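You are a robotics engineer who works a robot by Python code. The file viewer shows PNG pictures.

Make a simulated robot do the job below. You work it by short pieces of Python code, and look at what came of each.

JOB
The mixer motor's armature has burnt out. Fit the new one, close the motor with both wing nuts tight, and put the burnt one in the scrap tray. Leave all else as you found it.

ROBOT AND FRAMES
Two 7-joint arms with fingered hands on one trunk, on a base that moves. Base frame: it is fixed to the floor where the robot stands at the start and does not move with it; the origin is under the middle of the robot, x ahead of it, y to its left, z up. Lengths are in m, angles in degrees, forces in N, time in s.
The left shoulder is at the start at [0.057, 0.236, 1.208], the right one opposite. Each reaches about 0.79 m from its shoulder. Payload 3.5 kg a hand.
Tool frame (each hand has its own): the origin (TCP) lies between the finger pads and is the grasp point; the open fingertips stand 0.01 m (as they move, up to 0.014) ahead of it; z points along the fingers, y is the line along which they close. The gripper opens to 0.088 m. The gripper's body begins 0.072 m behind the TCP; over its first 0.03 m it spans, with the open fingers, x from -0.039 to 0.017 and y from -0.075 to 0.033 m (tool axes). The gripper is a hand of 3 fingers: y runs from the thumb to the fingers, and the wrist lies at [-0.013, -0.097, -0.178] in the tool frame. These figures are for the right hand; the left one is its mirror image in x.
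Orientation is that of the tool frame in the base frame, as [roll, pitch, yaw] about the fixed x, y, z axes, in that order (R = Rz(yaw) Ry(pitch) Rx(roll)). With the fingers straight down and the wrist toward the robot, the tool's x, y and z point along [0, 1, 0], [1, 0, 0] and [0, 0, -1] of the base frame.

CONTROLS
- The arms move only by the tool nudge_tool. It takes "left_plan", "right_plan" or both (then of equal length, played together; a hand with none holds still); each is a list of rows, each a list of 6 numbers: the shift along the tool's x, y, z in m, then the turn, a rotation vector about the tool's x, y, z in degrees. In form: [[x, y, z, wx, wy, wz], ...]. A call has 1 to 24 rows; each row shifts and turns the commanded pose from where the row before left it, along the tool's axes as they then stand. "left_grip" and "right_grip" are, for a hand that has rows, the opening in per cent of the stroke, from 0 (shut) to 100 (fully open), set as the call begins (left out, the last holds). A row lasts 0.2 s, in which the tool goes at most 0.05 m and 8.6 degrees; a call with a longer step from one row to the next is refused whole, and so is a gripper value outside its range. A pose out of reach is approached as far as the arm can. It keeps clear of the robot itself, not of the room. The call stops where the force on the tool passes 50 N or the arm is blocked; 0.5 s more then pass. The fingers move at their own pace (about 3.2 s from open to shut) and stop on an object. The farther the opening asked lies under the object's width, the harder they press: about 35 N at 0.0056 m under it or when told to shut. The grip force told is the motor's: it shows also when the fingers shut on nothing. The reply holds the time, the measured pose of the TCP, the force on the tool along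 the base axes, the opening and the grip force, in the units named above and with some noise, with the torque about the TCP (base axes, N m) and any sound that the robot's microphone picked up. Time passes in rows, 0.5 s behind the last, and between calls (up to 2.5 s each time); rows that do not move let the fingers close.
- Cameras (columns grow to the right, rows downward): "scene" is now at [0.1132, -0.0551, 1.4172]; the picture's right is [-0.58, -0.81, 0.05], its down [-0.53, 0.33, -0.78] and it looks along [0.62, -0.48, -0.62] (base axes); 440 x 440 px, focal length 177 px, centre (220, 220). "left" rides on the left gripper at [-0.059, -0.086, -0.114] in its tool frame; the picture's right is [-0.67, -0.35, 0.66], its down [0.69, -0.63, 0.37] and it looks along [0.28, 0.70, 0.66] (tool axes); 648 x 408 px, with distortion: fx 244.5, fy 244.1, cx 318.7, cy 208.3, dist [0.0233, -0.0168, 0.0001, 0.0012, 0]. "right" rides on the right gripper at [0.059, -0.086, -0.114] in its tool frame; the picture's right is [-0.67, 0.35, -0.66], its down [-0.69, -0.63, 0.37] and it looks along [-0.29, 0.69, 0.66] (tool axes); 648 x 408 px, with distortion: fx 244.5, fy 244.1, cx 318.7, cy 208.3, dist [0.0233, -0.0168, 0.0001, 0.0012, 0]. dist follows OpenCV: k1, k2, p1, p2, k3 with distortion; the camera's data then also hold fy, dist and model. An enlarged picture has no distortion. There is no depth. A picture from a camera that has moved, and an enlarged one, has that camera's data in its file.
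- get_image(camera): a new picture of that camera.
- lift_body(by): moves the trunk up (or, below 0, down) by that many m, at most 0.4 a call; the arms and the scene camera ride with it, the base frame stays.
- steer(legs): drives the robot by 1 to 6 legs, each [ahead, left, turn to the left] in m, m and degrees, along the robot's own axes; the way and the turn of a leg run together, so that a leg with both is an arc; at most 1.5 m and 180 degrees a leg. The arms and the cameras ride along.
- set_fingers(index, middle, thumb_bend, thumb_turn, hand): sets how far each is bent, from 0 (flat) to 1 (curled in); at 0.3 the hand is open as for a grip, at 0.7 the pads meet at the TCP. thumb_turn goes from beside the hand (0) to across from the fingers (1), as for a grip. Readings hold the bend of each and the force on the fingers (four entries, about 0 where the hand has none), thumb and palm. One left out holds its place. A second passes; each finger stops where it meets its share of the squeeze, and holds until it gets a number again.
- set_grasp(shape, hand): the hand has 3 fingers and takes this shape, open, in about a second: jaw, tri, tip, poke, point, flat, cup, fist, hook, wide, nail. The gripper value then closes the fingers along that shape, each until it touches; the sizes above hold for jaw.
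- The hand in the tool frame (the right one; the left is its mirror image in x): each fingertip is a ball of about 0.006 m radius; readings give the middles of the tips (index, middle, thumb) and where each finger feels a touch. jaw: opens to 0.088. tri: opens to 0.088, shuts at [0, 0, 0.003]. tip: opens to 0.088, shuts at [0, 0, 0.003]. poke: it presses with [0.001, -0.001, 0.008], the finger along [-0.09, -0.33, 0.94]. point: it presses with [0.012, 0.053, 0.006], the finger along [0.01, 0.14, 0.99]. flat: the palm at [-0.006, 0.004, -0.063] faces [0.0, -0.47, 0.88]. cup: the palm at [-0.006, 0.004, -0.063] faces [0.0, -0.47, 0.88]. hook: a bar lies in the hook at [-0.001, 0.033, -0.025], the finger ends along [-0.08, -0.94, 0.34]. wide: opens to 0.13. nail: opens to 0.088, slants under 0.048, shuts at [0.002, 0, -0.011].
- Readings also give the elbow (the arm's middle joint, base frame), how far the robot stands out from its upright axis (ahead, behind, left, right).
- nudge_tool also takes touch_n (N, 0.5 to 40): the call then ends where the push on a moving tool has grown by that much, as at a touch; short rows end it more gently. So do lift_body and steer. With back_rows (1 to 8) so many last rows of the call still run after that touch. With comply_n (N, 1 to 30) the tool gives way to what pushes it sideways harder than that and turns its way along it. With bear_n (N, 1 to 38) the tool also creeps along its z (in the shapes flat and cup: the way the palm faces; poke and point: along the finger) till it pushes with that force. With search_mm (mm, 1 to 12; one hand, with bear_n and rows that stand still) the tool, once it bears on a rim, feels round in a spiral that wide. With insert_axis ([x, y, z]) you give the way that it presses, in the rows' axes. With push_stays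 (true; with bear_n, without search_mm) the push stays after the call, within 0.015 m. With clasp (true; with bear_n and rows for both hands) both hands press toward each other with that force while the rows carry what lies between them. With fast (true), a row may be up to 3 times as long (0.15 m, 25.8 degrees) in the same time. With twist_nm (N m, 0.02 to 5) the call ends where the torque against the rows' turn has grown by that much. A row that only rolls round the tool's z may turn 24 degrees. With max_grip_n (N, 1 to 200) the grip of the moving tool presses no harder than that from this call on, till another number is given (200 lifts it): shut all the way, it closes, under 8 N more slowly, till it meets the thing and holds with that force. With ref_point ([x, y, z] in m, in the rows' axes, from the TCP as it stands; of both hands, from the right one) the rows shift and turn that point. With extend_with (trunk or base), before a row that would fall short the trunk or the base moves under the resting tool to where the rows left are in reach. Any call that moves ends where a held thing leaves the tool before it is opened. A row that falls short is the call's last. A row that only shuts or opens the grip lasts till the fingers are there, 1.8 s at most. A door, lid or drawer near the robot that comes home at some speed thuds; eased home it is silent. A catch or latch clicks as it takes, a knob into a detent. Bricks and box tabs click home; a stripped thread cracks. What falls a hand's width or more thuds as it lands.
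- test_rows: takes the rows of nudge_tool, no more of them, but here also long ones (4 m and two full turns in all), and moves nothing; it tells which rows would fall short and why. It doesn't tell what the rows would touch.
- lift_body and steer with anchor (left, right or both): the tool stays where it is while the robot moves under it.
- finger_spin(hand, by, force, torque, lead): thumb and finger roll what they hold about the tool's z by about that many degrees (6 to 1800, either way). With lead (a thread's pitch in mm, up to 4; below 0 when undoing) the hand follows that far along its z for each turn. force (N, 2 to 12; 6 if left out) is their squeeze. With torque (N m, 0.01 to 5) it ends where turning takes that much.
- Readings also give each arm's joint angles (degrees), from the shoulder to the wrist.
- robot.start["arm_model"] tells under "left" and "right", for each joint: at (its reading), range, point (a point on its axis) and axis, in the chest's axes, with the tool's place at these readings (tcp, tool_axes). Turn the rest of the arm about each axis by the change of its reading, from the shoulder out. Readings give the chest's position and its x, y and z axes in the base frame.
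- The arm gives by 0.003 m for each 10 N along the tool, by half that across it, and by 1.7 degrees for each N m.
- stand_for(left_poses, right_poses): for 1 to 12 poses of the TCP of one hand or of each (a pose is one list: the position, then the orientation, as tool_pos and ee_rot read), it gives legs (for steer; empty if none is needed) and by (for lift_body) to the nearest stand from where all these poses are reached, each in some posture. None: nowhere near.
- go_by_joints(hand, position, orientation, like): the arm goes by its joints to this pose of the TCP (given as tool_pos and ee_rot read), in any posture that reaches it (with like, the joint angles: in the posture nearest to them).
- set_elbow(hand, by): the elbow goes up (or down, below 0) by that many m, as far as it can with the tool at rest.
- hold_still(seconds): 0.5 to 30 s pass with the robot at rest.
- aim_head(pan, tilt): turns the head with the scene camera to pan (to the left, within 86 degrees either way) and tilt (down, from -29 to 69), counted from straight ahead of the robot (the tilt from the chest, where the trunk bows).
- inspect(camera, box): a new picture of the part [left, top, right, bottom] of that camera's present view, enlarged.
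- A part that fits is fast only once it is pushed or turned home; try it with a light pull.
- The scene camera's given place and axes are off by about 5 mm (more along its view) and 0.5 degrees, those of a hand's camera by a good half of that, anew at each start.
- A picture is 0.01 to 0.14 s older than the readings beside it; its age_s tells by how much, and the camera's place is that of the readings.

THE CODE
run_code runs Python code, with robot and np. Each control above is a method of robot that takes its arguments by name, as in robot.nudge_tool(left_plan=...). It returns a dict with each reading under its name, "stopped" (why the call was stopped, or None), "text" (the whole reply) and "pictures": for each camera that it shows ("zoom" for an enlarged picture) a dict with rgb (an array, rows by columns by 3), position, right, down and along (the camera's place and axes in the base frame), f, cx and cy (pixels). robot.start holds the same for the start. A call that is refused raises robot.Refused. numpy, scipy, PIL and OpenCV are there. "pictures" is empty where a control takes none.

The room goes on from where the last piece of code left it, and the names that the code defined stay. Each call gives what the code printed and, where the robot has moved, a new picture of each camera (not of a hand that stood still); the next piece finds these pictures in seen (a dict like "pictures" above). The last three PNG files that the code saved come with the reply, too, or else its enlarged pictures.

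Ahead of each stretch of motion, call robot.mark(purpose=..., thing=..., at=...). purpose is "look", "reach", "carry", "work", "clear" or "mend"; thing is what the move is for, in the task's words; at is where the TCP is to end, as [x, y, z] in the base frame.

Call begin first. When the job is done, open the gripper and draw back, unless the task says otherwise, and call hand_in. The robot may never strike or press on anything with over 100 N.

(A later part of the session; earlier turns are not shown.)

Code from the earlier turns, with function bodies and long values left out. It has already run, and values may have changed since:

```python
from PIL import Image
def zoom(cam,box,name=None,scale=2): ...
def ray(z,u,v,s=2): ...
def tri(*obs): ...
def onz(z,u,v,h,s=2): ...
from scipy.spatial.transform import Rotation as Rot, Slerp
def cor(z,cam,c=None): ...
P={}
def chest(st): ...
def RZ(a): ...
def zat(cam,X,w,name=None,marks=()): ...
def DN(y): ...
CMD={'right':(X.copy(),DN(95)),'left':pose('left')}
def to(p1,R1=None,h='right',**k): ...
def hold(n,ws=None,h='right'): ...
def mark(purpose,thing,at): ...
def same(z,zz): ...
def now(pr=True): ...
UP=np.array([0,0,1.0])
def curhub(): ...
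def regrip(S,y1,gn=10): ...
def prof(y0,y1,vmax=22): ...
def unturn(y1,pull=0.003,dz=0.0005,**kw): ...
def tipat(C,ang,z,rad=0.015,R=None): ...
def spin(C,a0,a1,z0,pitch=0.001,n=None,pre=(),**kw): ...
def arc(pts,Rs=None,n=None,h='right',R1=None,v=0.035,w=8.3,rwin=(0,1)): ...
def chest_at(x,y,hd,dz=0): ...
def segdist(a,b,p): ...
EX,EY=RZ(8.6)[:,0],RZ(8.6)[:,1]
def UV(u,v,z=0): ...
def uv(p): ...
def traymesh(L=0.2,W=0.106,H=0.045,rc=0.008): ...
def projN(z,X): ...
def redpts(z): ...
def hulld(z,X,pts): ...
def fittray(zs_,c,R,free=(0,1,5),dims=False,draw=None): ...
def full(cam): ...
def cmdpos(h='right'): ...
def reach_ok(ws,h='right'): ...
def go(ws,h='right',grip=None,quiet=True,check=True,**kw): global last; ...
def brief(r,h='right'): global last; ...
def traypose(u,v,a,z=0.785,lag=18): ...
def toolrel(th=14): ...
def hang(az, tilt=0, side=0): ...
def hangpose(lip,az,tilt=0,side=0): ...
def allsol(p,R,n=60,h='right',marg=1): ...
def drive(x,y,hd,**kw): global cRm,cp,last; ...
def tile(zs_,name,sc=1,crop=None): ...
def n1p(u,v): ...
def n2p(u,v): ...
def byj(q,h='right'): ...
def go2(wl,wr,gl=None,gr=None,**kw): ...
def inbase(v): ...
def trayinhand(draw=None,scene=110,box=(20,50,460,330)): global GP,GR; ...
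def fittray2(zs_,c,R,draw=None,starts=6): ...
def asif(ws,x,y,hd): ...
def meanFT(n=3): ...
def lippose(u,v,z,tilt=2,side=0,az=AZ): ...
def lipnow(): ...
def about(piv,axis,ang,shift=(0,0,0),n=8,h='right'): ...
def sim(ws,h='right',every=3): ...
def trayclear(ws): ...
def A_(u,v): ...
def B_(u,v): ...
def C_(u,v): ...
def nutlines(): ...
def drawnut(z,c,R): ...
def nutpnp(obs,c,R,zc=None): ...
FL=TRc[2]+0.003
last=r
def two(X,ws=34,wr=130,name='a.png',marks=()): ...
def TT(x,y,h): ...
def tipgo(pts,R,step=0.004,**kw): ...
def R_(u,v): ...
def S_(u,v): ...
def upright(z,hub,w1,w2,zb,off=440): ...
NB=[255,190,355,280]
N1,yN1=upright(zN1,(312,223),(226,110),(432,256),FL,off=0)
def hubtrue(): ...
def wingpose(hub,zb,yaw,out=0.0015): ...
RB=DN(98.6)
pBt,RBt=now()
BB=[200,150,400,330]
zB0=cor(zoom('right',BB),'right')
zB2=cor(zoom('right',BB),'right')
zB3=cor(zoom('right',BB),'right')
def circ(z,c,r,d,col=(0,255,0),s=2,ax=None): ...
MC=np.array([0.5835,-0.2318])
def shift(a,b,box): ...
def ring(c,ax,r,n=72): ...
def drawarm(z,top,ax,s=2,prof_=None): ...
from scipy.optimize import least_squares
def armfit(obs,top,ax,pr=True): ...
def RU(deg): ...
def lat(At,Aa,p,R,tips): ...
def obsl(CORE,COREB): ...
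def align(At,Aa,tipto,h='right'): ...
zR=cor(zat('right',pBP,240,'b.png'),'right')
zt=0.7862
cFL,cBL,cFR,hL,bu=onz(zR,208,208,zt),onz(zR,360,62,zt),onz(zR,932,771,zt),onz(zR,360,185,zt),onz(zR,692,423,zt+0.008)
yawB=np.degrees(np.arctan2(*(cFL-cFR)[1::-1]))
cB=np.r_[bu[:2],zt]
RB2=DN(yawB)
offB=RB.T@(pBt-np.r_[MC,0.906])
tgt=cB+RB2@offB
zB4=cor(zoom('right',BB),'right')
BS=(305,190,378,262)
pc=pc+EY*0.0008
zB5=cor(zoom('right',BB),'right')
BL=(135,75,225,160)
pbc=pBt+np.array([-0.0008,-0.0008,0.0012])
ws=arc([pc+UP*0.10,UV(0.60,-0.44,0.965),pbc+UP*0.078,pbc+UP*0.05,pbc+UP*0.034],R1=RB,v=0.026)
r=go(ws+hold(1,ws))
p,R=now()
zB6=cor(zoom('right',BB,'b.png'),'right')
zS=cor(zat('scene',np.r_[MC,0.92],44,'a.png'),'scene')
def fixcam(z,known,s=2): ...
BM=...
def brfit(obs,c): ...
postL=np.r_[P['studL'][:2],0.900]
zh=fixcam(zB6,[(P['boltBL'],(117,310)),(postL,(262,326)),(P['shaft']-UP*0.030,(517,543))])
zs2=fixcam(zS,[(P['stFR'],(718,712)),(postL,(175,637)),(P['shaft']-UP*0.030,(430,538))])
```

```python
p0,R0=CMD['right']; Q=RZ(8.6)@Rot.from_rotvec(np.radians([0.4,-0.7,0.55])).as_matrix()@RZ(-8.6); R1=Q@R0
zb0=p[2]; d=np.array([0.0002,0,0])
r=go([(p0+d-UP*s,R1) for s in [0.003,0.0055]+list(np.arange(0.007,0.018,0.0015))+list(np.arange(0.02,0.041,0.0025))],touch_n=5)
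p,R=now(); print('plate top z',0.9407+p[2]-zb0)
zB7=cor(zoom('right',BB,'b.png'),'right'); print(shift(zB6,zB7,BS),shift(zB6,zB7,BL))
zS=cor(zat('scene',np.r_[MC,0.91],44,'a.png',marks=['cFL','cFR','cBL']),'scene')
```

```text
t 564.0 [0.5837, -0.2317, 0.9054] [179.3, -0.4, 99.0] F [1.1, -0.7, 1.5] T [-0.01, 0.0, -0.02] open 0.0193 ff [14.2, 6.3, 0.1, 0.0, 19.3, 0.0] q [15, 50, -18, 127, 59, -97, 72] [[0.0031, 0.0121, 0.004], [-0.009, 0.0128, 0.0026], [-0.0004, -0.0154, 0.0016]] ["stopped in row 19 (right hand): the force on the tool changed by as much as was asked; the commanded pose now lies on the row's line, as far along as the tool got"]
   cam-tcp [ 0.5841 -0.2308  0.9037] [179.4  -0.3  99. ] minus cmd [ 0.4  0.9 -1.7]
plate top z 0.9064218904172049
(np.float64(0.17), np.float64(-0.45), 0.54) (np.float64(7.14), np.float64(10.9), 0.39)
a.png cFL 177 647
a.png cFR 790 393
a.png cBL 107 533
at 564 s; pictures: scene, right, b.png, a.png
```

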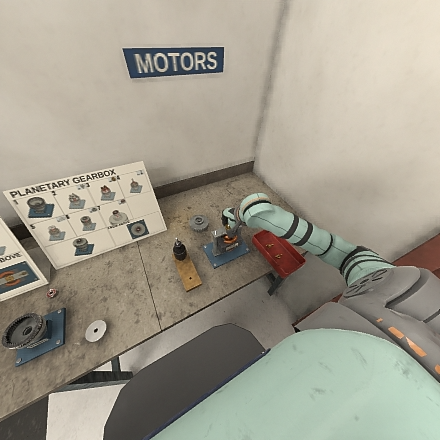

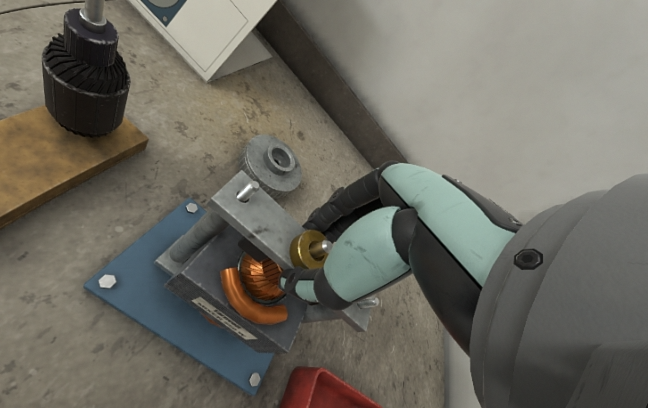

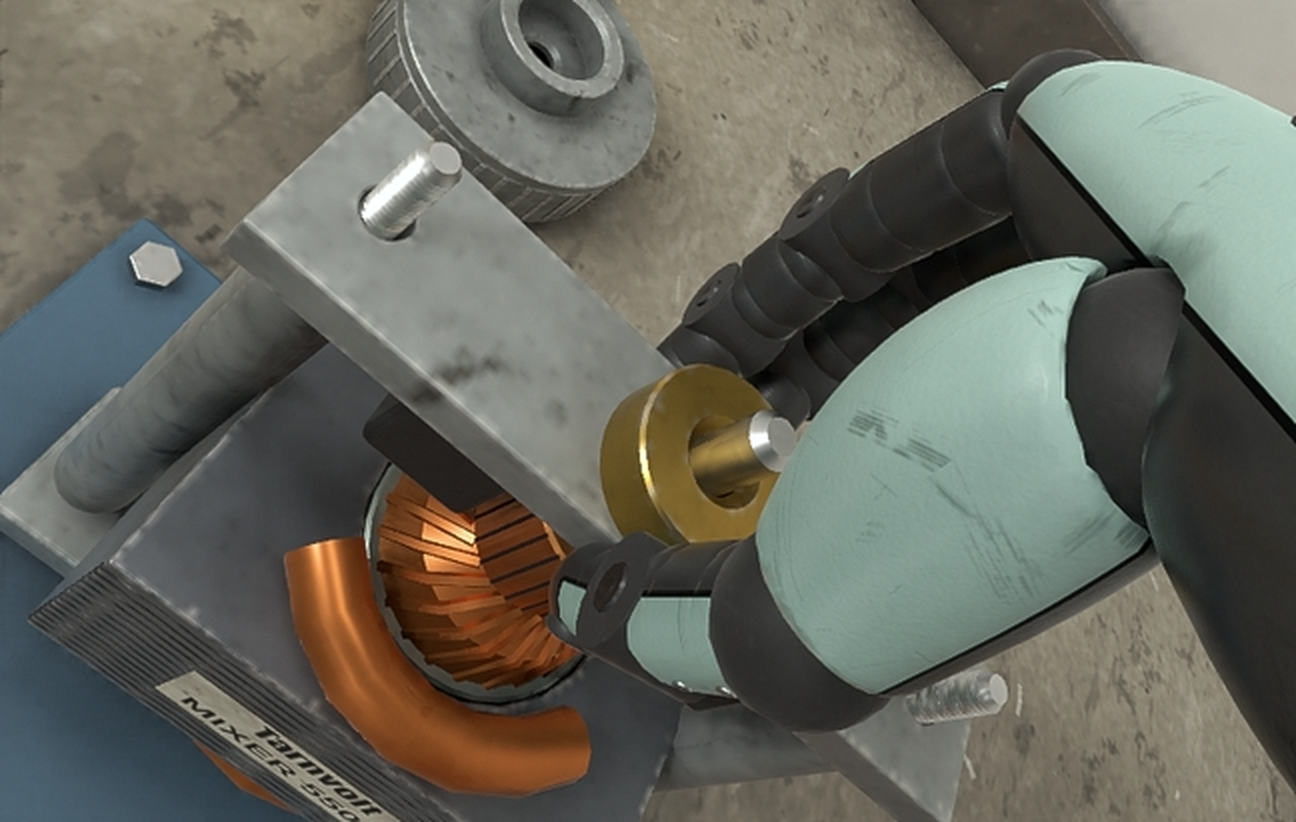

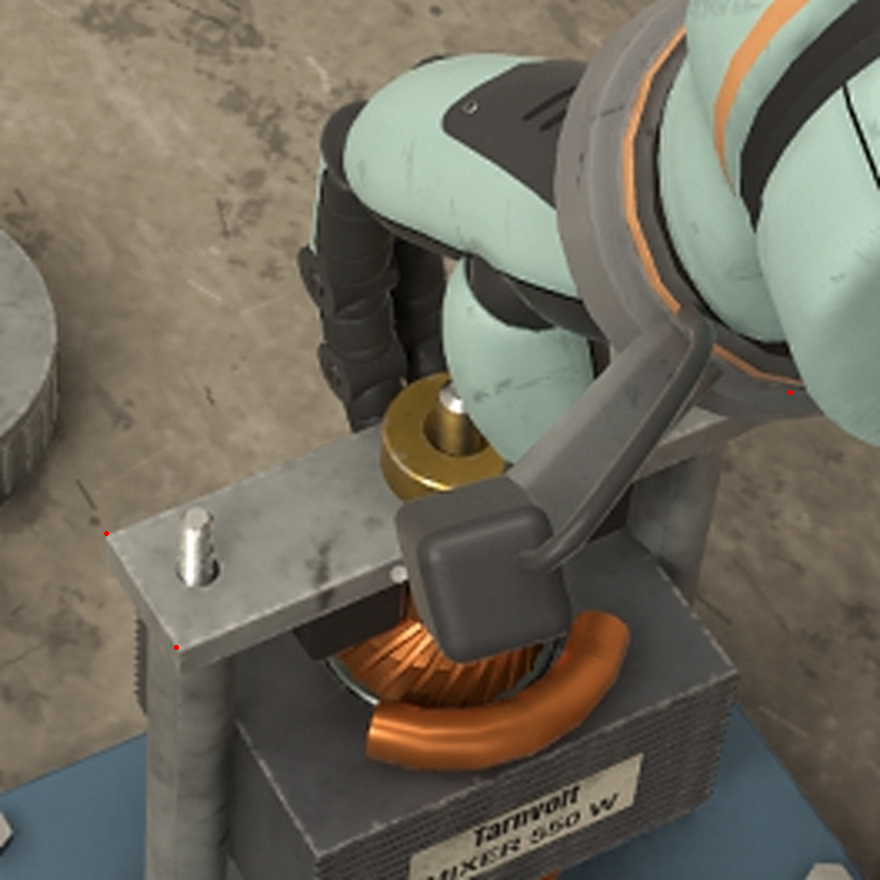

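```python
p0,R0=CMD['right']
mark('clear','motor bridge',p0+UP*0.05)
r=go(hold(3)+[(p0+UP*0.005,R0),(p0+UP*0.02,R0),(p0+UP*0.045,R0)],grip=44)
pw1,Rw1=wingpose(N1,FL,79.7)
mark('reach','first wing nut',pw1)
ws=arc([p0+UP*0.07,(0.56,-0.39,0.955),pw1+UP*0.06],R1=Rw1,v=0.035)
r=go(ws)
r=robot.set_grasp(shape='nail',hand='right'); brief(r); now()
zN=cor(zat('right',N1+UP*0.01,80),'right')
zS=cor(zat('scene',np.r_[MC,0.90],44,'a.png',marks=['cFL','cFR','cBL','cBR','shaft']),'scene'); tile([zN],'b.png')
```

```text
t 566.8 [0.5835, -0.233, 0.95] [179.4, -0.4, 99.1] F [-0.2, 0.4, 0.5] T [0.0, 0.02, 0.03] open 0.0384 ff [0.0, 0.0, 0.0, 0.0, 0.1, 0.0] q [20, 54, -15, 130, 69, -104, 77]  
t 569.7 [0.5341, -0.4261, 0.8248] [-179.6, -0.1, 80.0] F [-0.1, -0.7, -0.3] T [-0.02, -0.04, 0.02] open 0.0384 ff [0.0, 0.0, 0.1, 0.0, 0.1, 0.1] q [-15, 46, 9, 117, 50, -74, 52]  
t 570.6 [0.5345, -0.4259, 0.8246] [-179.8, -0.1, 80.1] F [-0.3, -0.3, -0.4] T [0.01, -0.02, 0.01] open 0.0831 ff [0.0, 0.1, 0.0, 0.0, 0.0, 0.1] q [-15, 46, 9, 117, 50, -74, 52]  
   cam-tcp [ 0.5359 -0.4249  0.8237] [-179.8   -0.1   80.1] minus cmd [-0.6  0.3 -1.7]
a.png cFL 174 623
a.png cFR 788 368
a.png cBL 104 508
a.png cBR 705 265
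a.png shaft 461 364
at 571 s; pictures: scene, right, a.png, b.png
```

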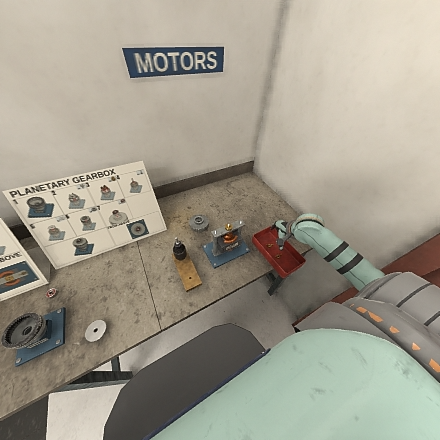

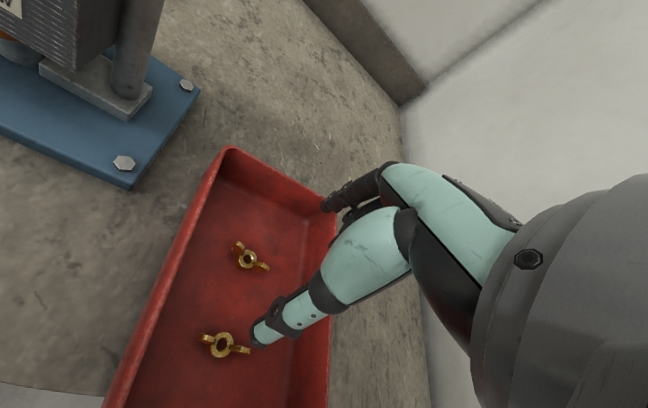

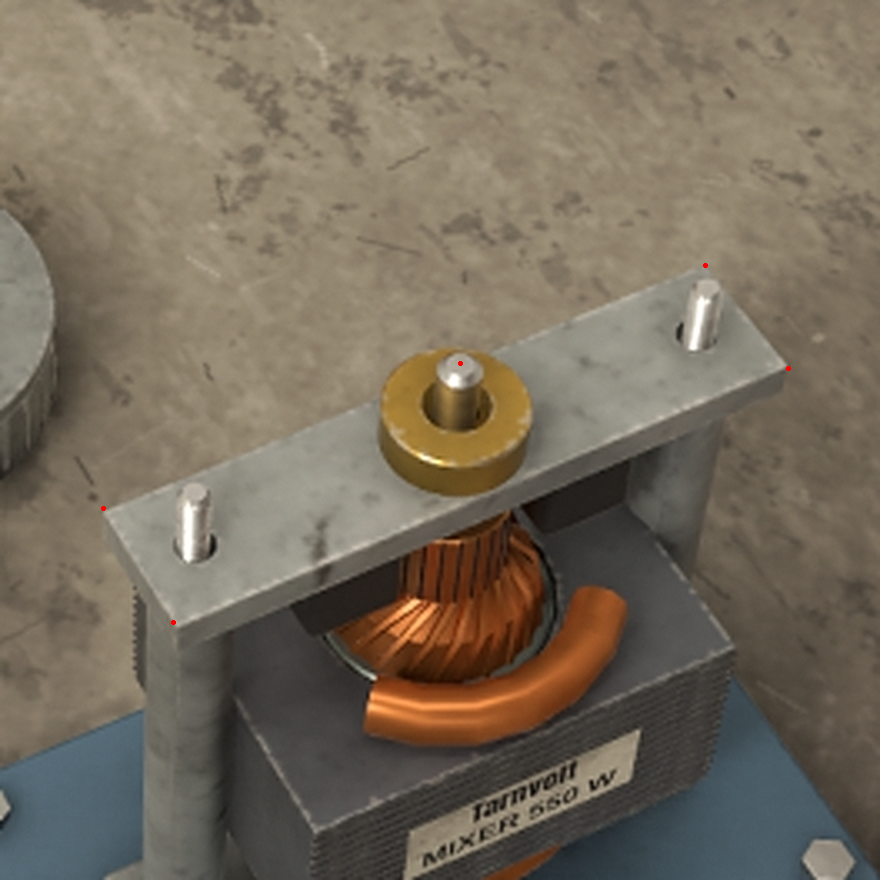

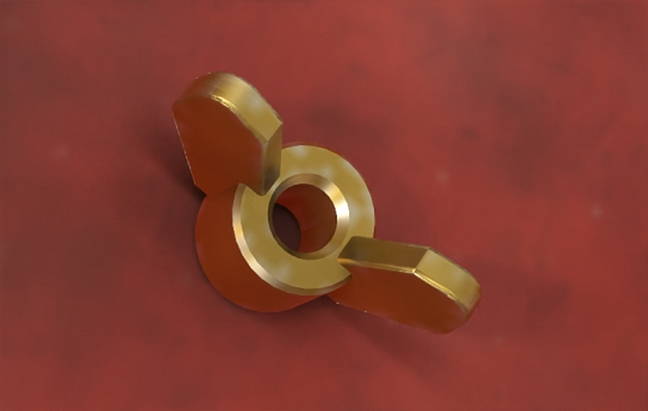

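```python
c,yw=upright(zN,(308,216),(228,82),(428,258),FL,off=0)
c=(c+N1)/2
pw1,Rw1=wingpose(c,FL,(yw+79.7)/2)
pc=pw1-np.array([0.0,0.0,-0.0017])
r=go(to(pc,Rw1,n=12)+[(pc,Rw1)],grip=20); p,R=now(); print((p-pw1)*1000)
z0=zoom('right',NB)
if np.linalg.norm(p-pw1)<0.0022:
    r=go(hold(8),grip=0,max_grip_n=6); print(r['right_fingertips'])
z1=zoom('right',NB); tile([z0,z1],'a.png')
```

```text
nut [ 0.5387 -0.4106  0.7626] wing mid [ 0.5378 -0.4066  0.7828] yaw 78.8
t 574.1 [0.5366, -0.4261, 0.765] [-179.6, 0.0, 79.6] F [0.2, -0.7, -0.2] T [0.01, 0.02, -0.01] open 0.0185 ff [0.0, 0.0, 0.1, 0.0, 0.0, 0.0] q [-14, 41, 4, 108, 41, -64, 47]  
   cam-tcp [ 0.5386 -0.4239  0.7629] [-179.6   -0.1   79.6] minus cmd [ 2.4  1.  -4.1]
[ 2.3751  1.0397 -2.3706]
at 574 s; pictures: scene, right, a.png
```

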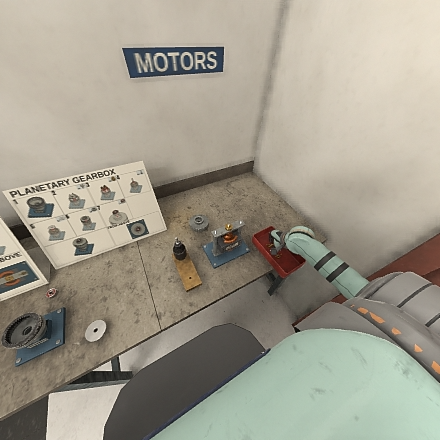

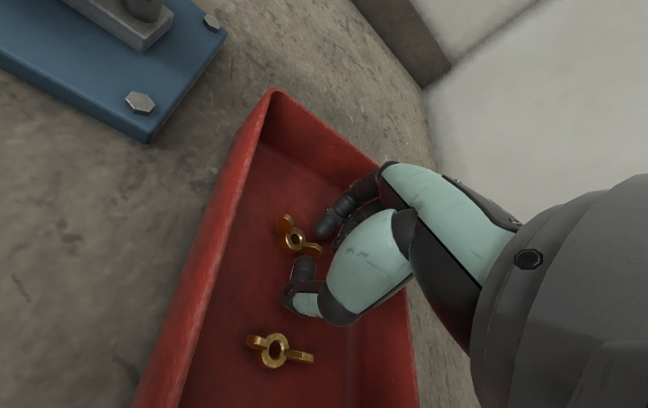

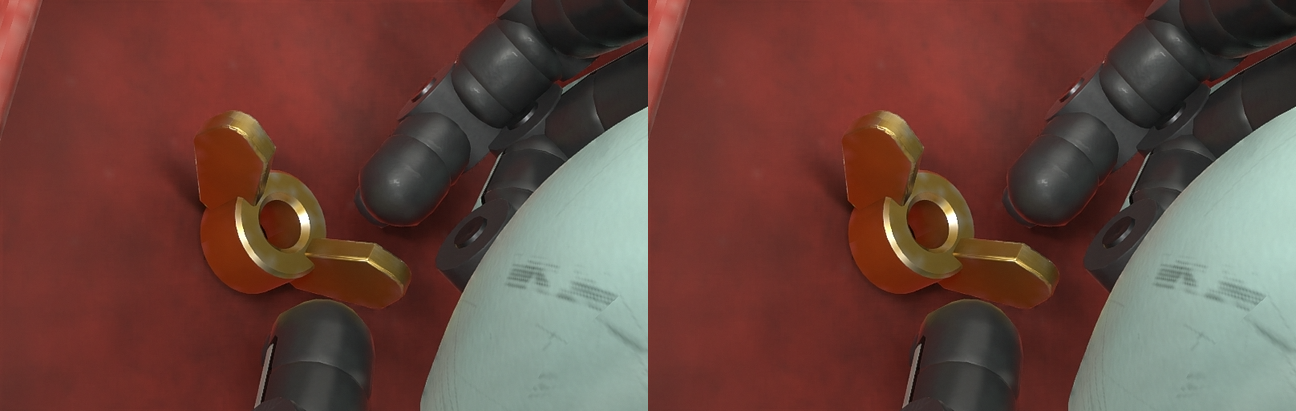

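```python
pc=pc+np.array([-0.002,-0.001,0.0018])
r=go([(pc,Rw1)]*9,grip=0,max_grip_n=6); print(r['right_fingertips']); p,R=now()
z1=zoom('right',NB)
assert min(r['right_finger forces'][0],r['right_finger forces'][4])>2
HR=P['studR'][:2].copy(); YP=100
pS,RS_=wingpose(HR,0.9112,YP)
mark('carry','first wing nut',pS)
r=go([(pc+UP*d,Rw1) for d in (0.003,0.009,0.018)])
z2=cor(zoom('right',NB),'right'); tile([z1,z2],'a.png')
```

```text
t 576.0 [0.5351, -0.4257, 0.7661] [-179.6, 0.0, 79.6] F [-0.26, -0.06, -0.11] T [-0.05, 0.0, 0.01] open 0.0001 ff [4.4, 0.0, 0.0, 0.0, 4.3, 0.1] q [-14, 41, 4, 109, 41, -65, 47] [[0.0022, 0.0, -0.0097], None, [0.0024, -0.0046, -0.0104]] 
[[0.0028, 0.0026, -0.0113], [-0.0067, -0.0026, -0.0451], [0.002, -0.0069, -0.0124]]
   cam-tcp [ 0.5359 -0.4241  0.7653] [-179.6    0.    79.6] minus cmd [ 1.7  1.9 -3.5]
t 577.0 [0.5337, -0.4262, 0.7843] [-179.6, 0.0, 79.6] F [0.0, 0.2, -0.8] T [-0.02, 0.0, -0.02] open 0.0001 ff [4.8, 0.0, 0.0, 0.0, 4.8, 0.0] q [-15, 42, 6, 112, 44, -68, 49] [[0.002, 0.0009, -0.0092], None, [0.0017, -0.0036, -0.0102]]
at 577 s; pictures: scene, right, a.png
```

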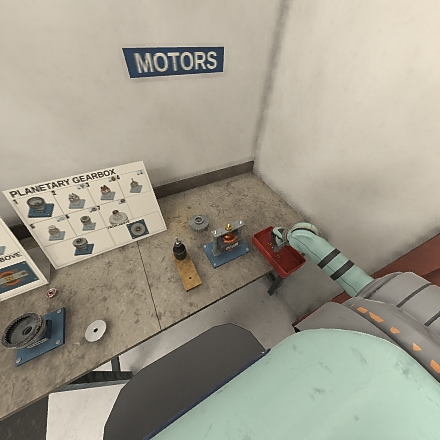

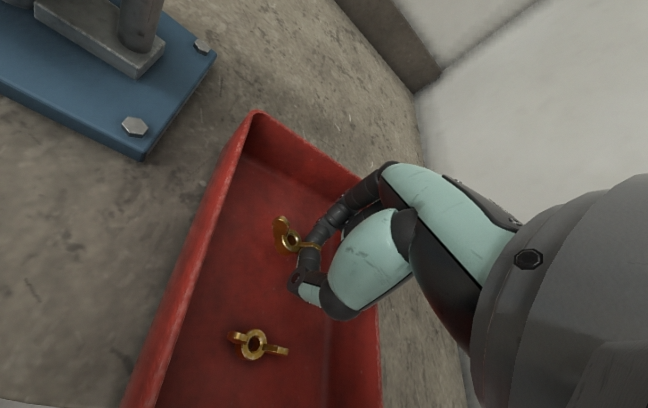

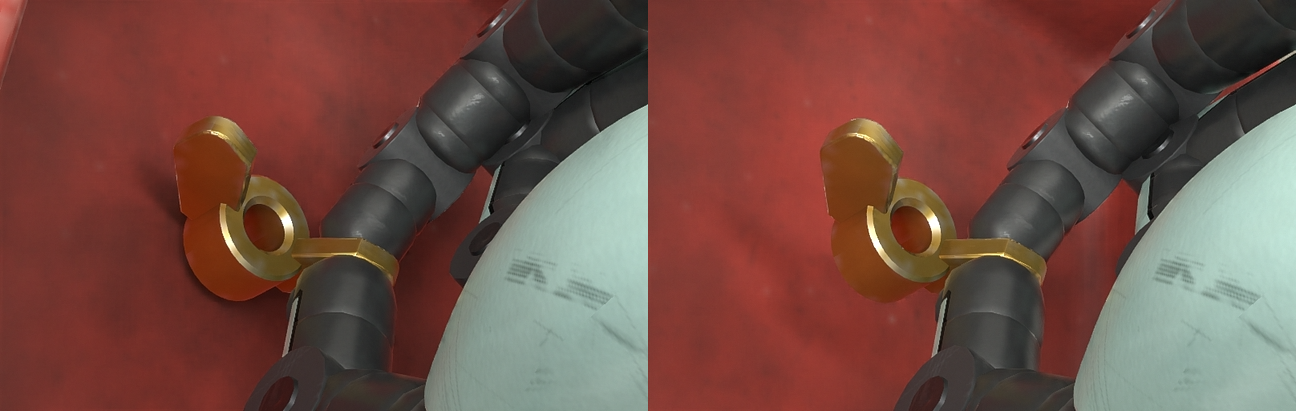

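```python
YP=98; pS,RS_=wingpose(HR,0.9275,YP); pSc=pS+np.array([-0.001,-0.001,0.003])
cp,cRm=chest(last)
ws=arc([(0.54,-0.42,0.87),(0.578,-0.35,0.955),pSc+UP*0.02,pSc],R1=RS_,v=0.024); print(len(ws))
r=go(ws+hold(1,ws)); p,R=now(); print((p-pS)*1000)
zR=cor(zoom('right',[250,200,340,280],'b.png'),'right')
zS=cor(zat('scene',np.r_[HR,0.925],24,'a.png'),'scene')
```

```text
15
t 580.4 [0.5937, -0.2996, 0.9303] [-179.8, 0.1, 98.0] F [0.4, -0.2, 0.5] T [-0.01, -0.02, 0.01] open 0.0001 ff [4.8, 0.1, 0.0, 0.1, 4.8, 0.1] q [10, 56, -5, 125, 68, -94, 63] [[0.0024, 0.0006, -0.0088], None, [0.0019, -0.0042, -0.0104]] 
   cam-tcp [ 0.595  -0.2978  0.9287] [-179.8   -0.    98. ] minus cmd [ 2.7  0.6 -4.5]
[ 1.7448 -0.4375 -1.524 ]
at 580 s; pictures: scene, right, b.png, a.png
```

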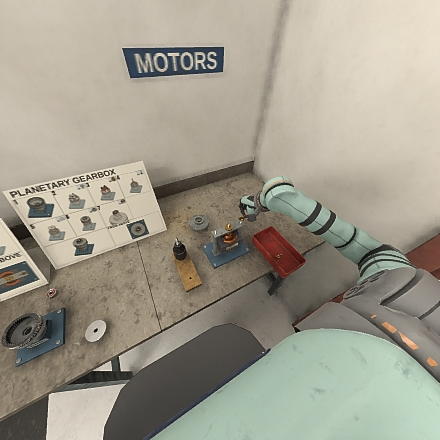

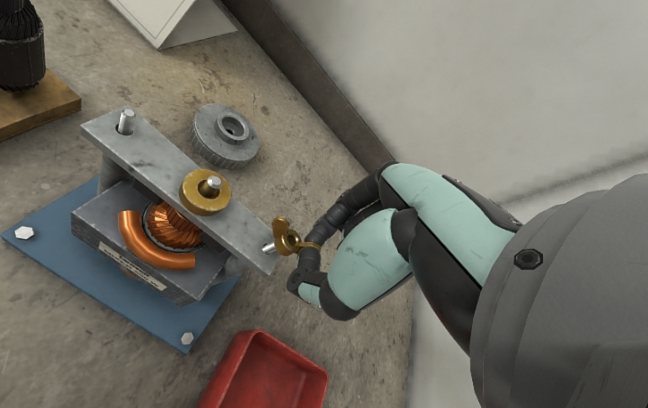

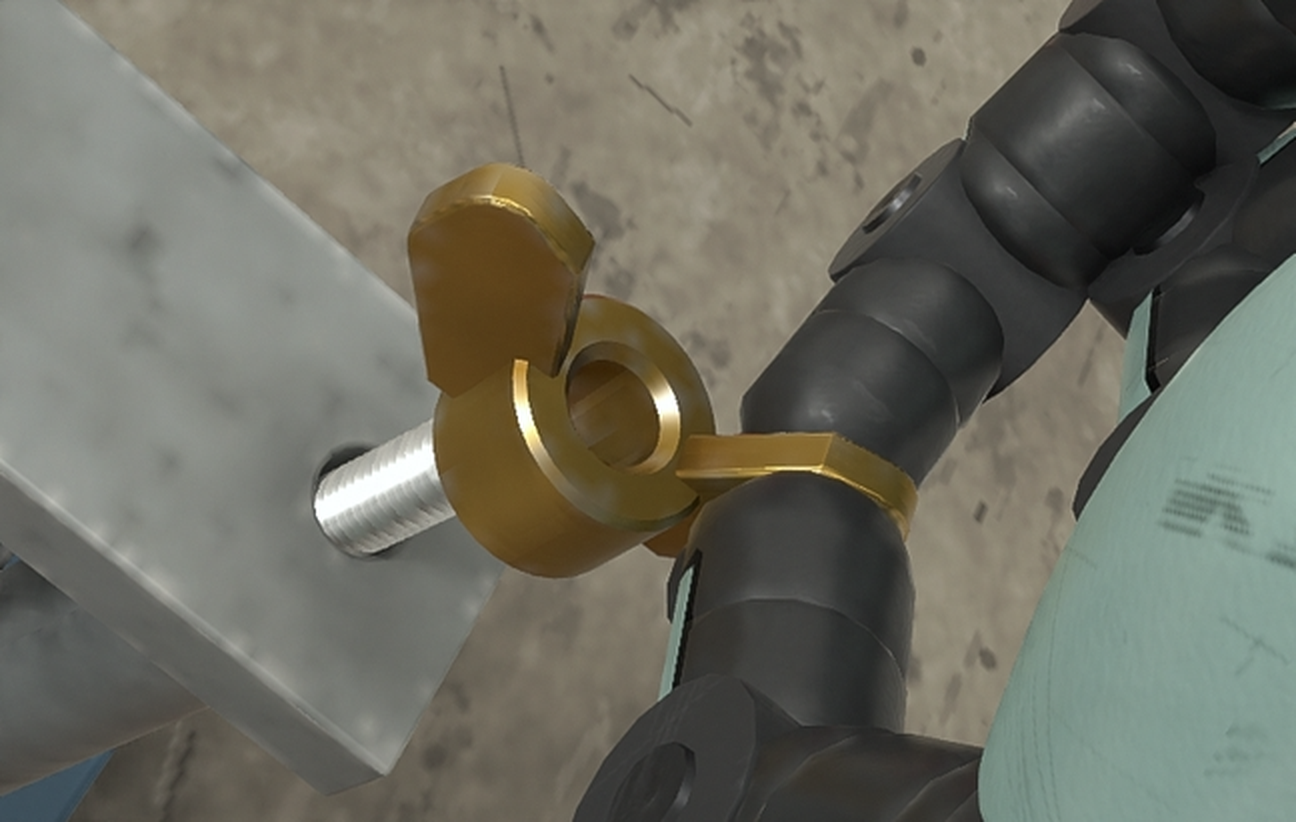

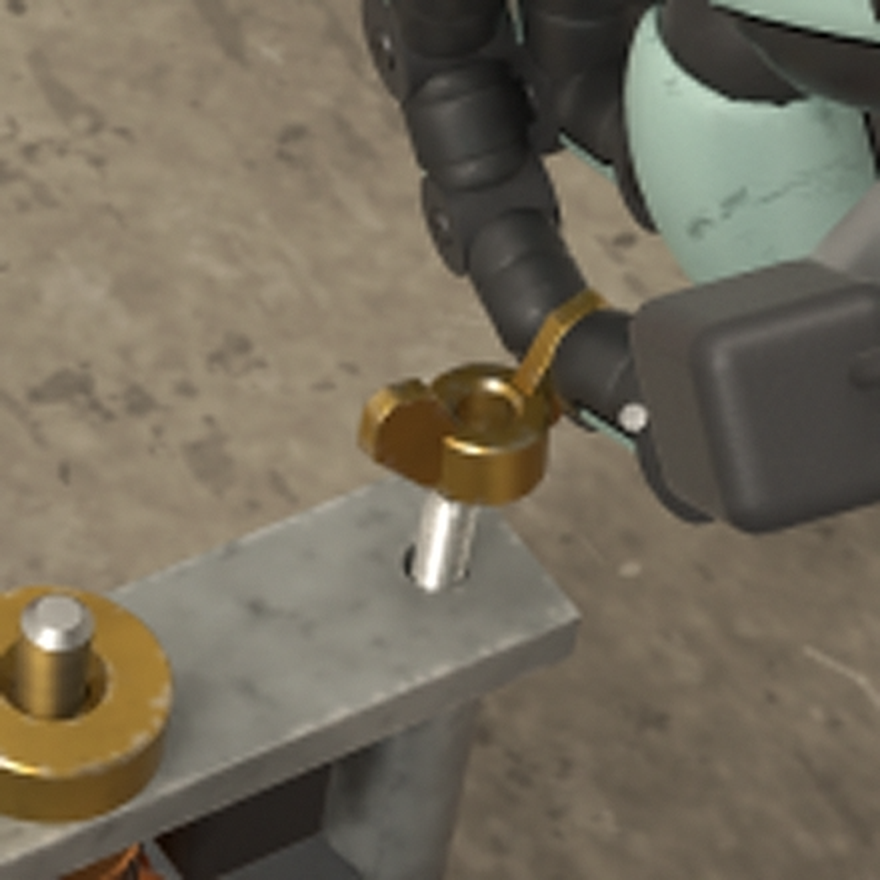

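```python
sb=np.r_[HR,0.906]
print('by height',(onz(zR,624,408,p[2]+0.0053)-onz(zR,357,508,0.906))*1000, 'stud seen at',onz(zR,357,508,0.906),'corner',onz(zR,385,774,0.906)-P['cFR'])
zh=fixcam(zR,[(sb,(357,508))]); zs2=fixcam(zS,[(sb,(438,567)),(P['shaft'],(59,612))])
X,res=tri((zh,624,408,2),(zs2,489,404,2)); print((X-sb)*1000,res, ray(zh,624,408,2)[1],ray(zs2,489,404,2)[1])
print('scene by height',(onz(zs2,489,404,p[2]+0.0053)-sb)*1000)
b=onz(zR,546,453,p[2]-0.0027); print('bottom',(b-onz(zR,357,508,0.906))*1000)
c=onz(zR,624,408,p[2]+0.0053)-UP*0.008
im=drawnut(zR,c,RZ(YP+3)); im.resize((1296,822),Image.LANCZOS).save('b.png')
```

```text
by height [-0.1426 -1.7376 27.976 ] stud seen at [ 0.5914 -0.2826  0.906 ] corner [0.0004 0.0006 0.    ]
   cam fix [[-0.1, -0.5, 0.0]]
   cam fix [[-0.3, 0.1, -0.3], [0.0, -0.0, 0.0]]
[-2.1878 -1.012  30.5826] [0.0, 0.0] [ 0.6046 -0.2144 -0.7671] [ 0.5688 -0.3634 -0.7379]
scene by height [-0.1741 -2.2972 27.976 ]
bottom [-0.4916 -2.034  19.976 ]
at 580 s; pictures: b.png
```

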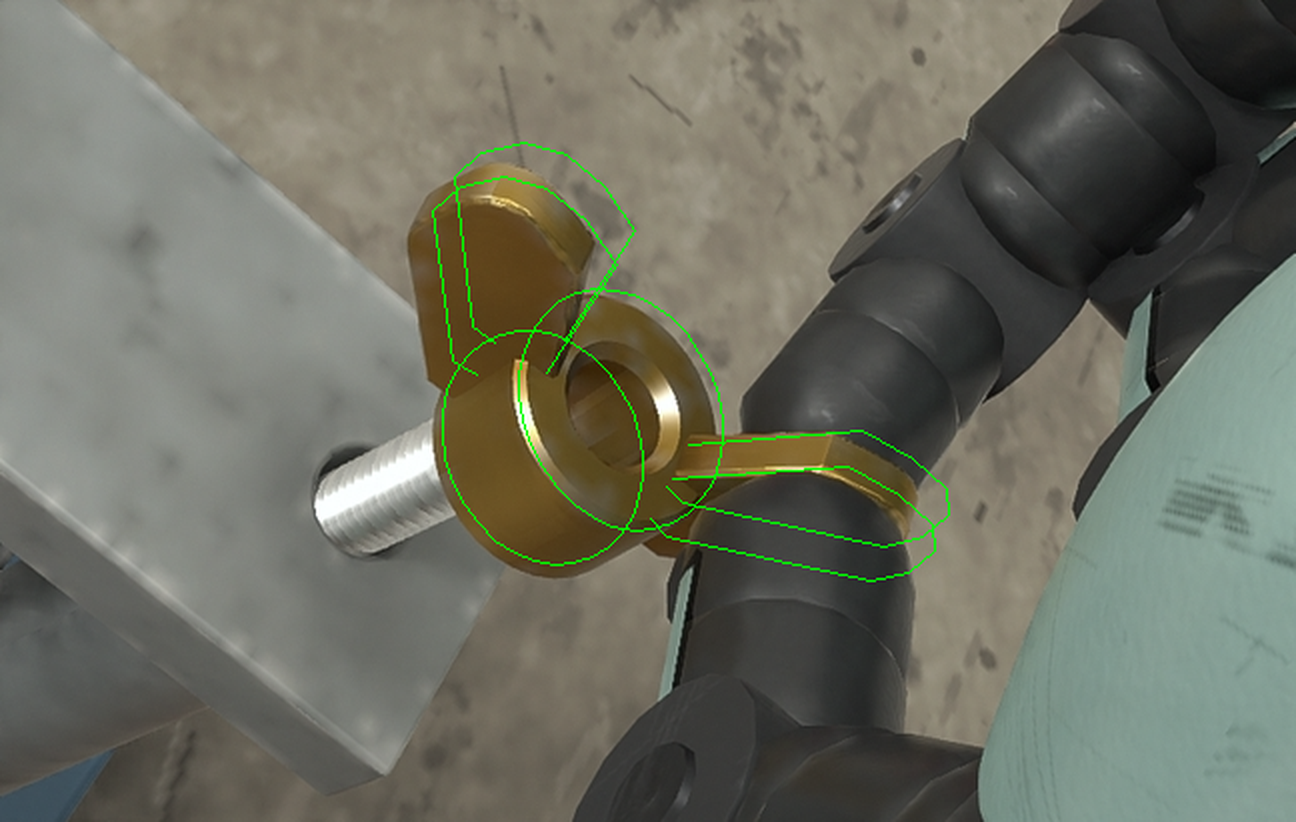

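```python
z0=cor(zoom('right',NB),'right'); print(projN(z0,[onz(zR,357,508,0.906),onz(zR,624,408,0.936)]))
p0,R0=CMD['right']; d=np.array([0.0013,0.0016,0])
r=go([(p0+d-UP*0.0015,R0),(p0+d-UP*0.003,R0)]); p,R=now()
zR=cor(zoom('right',[250,200,340,280],'b.png'),'right')
zS=cor(zat('scene',np.r_[HR,0.925],24,'a.png'),'scene')
```

```text
[[149.0291 271.3493]
 [267.6876 226.9206]]
t 581.0 [0.596, -0.2964, 0.9289] [-179.8, 0.1, 98.0] F [-0.2, -0.2, -0.5] T [0.0, 0.0, -0.01] open 0.0001 ff [5.0, 0.0, 0.0, 0.0, 4.8, 0.0] q [10, 56, -6, 124, 68, -94, 63] [[0.0021, 0.0002, -0.0091], None, [0.0016, -0.0038, -0.0104]] 
   cam-tcp [ 0.5964 -0.2958  0.9277] [-179.8   -0.    98.1] minus cmd [ 2.8  1.  -2.5]
at 581 s; pictures: scene, b.png, a.png
```

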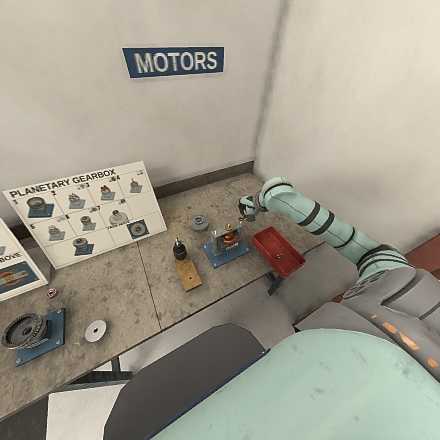

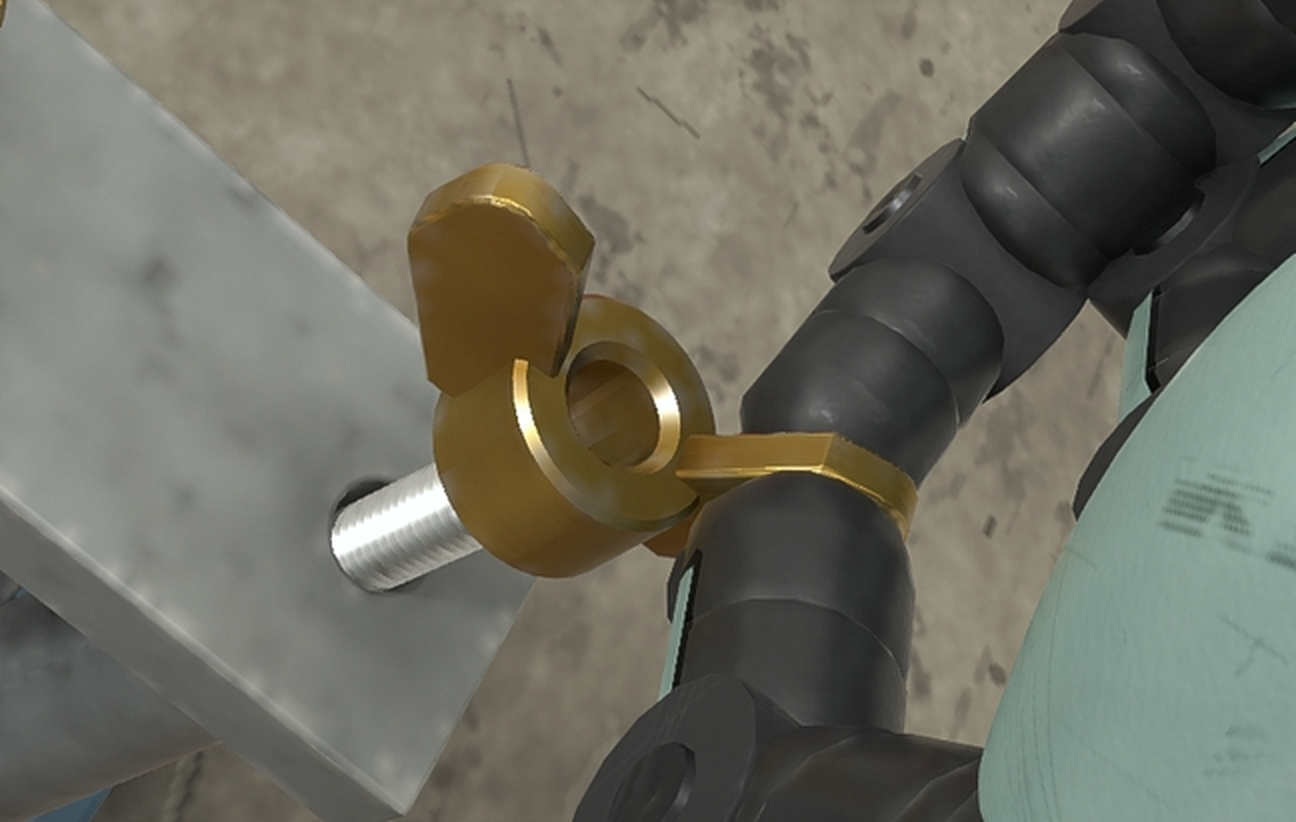

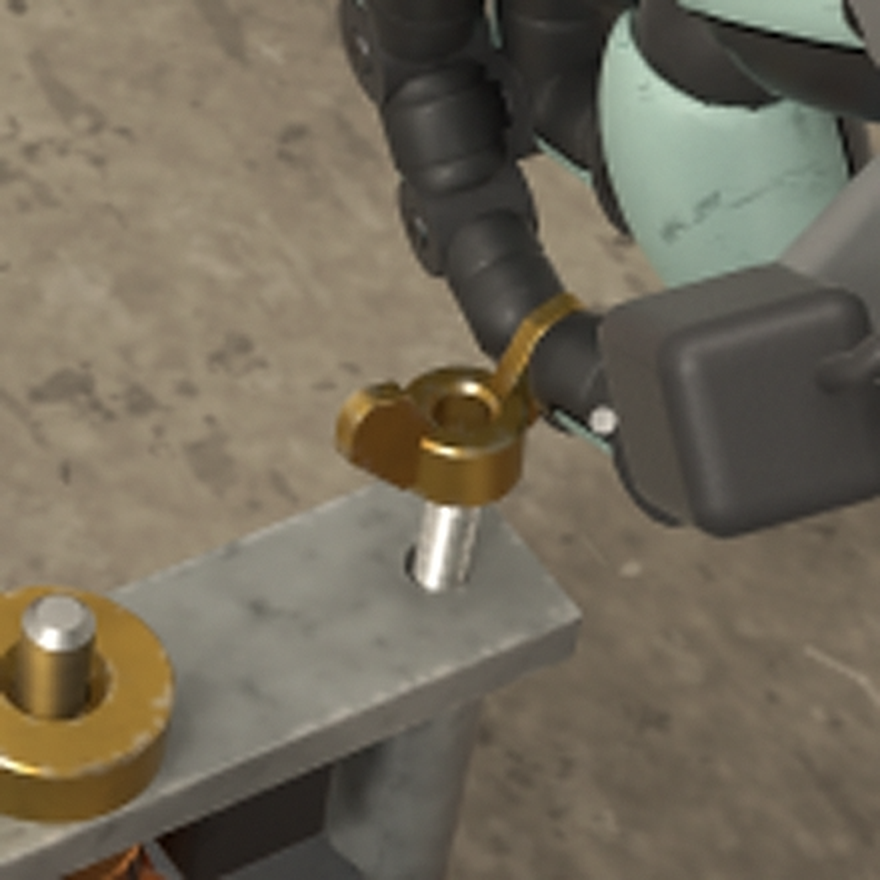

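```python
def nutoff(zR,hub,stud,zS=None,hubS=None,studS=None,sb=None,dz=0.0068):
    p,_=now(False); s=onz(zR,*stud,0.906); print('hand',(onz(zR,*hub,p[2]+dz)-s)*1000)
    if zS is not None:
        zh=fixcam(zR,[(sb,stud)]); zs2=fixcam(zS,[(sb,studS)]); X,res=tri((zh,*hub,2),(zs2,*hubS,2)); print('tri',(X-sb)*1000,res,'scene',(onz(zs2,*hubS,p[2]+dz)-sb)*1000)
nutoff(zR,(624,408),(376,541),zS,(464,408),(439,567),sb)
# reference: the second nut while it sat on its stud (hub centre 262,215; stud top 267,213 in NB)
z0=cor(zoom('right',NB),'right'); p,R=now(False)
a=onz(z0,267,213,p[2]+0.921-0.9136,1)
for dz in (0.0045,0.0055,0.0065,0.0075): print(dz,R.T@(onz(z0,262,215,p[2]+dz,1)-a)*1000)
print(R.T@(a-p))
```

```text
hand [-0.1504  0.8868 28.5409]
   cam fix [[-0.3, -0.3, -0.1]]
   cam fix [[-0.3, 0.1, -0.3]]
tri [ 0.2855  0.6965 27.6992] [0.2, 0.2] scene [-0.5742  1.1675 28.5409]
0.0045 [-0.6384  1.4087  2.8943]
0.0055 [-0.2643  0.6576  1.8974]
0.0065 [ 0.1099 -0.0935  0.9004]
0.0075 [ 0.484  -0.8446 -0.0965]
[ 0.0157 -0.0019 -0.0074]
at 581 s; pictures: 1129_zoom.png
```

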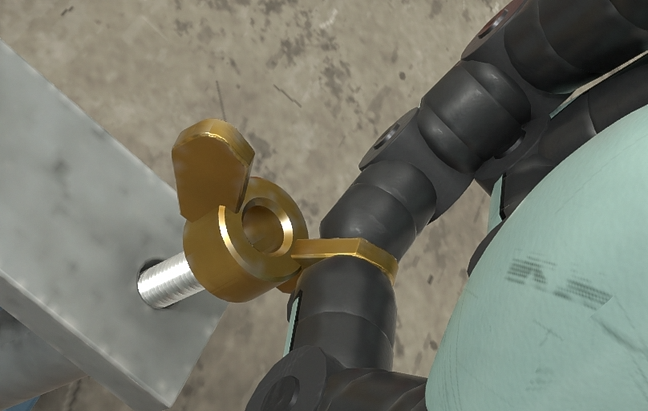

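```python
p0,R0=CMD['right']; d=np.array([0.0,-0.0007,0])
r=go([(p0+d-UP*s,R0) for s in np.arange(0.001,0.0101,0.001)],touch_n=2.5); p,R=now()
z1=cor(zoom('right',NB),'right'); HB=(175,120,310,300); print(shift(z0,z1,HB))
zS=cor(zat('scene',np.r_[HR,0.925],24),'scene'); tile([zS,z1],'a.png',1.3)
```

```text
t 583.3 [0.5955, -0.2989, 0.9193] [-179.8, 0.0, 98.0] F [0.9, -0.1, -0.3] T [-0.02, -0.01, -0.03] open 0.0001 ff [4.9, 0.0, 0.0, 0.0, 4.5, 0.0] q [9, 55, -6, 124, 66, -92, 62] [[0.0016, 0.0006, -0.0089], None, [0.0017, -0.0039, -0.01]] 
   cam-tcp [ 0.5945 -0.2982  0.9165] [-179.8   -0.1   98. ] minus cmd [ 0.9 -0.8 -3.7]
(np.float64(3.24), np.float64(-8.6), 0.83)
at 583 s; pictures: scene, right, a.png
```

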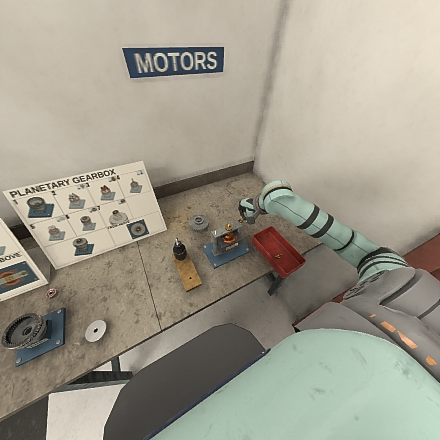

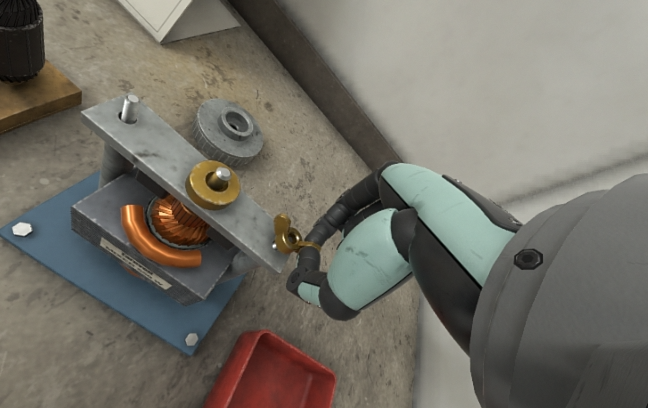

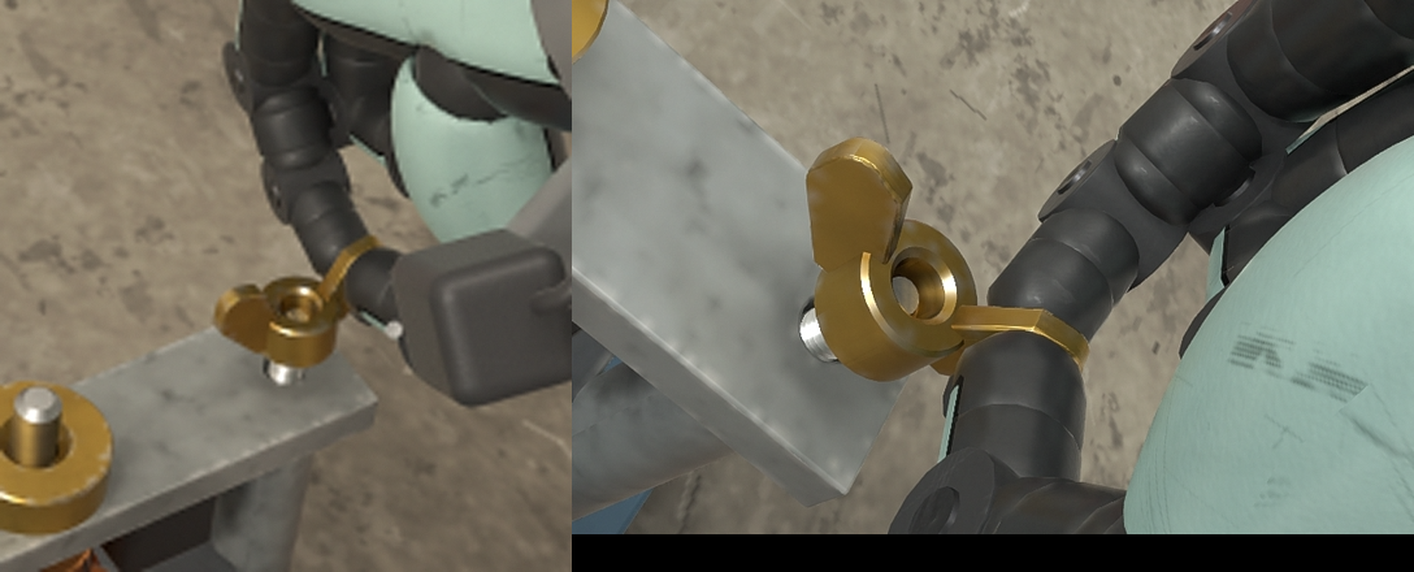

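```python
p0,R0=CMD['right']; d=np.array([0.0006,0.0004,0])
r=go([(p0+d-UP*s,R0) for s in (0.001,0.002,0.003,0.0037)],touch_n=2.5); p,R=now()
z2=cor(zoom('right',NB),'right'); print(shift(z0,z2,HB))
p0,R0=CMD['right']
mark('clear','first wing nut',p0+UP*0.03)
r=go(hold(4)+[(p0+UP*0.004,R0),(p0+UP*0.014,R0),(p0+UP*0.03,R0)],grip=20)
zs=two(np.r_[HR,0.918],ws=24,wr=110); tile([z2],'b.png')
```

```text
t 584.5 [0.5969, -0.2974, 0.9153] [-179.8, 0.0, 98.0] F [-0.3, 0.1, -0.6] T [0.01, 0.02, 0.01] open 0.0001 ff [4.7, 0.0, 0.0, 0.0, 4.9, 0.0] q [9, 55, -6, 123, 66, -91, 61] [[0.0017, 0.0004, -0.009], None, [0.0019, -0.0039, -0.0101]] 
   cam-tcp [ 0.5961 -0.2964  0.9133] [-179.9   -0.1   98.1] minus cmd [ 1.9  0.7 -3.2]
(np.float64(1.81), np.float64(-3.96), 0.78)
t 587.1 [0.5963, -0.2976, 0.9447] [-179.8, 0.1, 98.0] F [-0.4, 0.2, -0.5] T [-0.01, -0.03, 0.01] open 0.0175 ff [0.0, 0.0, 0.0, 0.0, 0.0, 0.0] q [12, 58, -5, 125, 71, -95, 65]
at 587 s; pictures: scene, right, a.png, b.png
```

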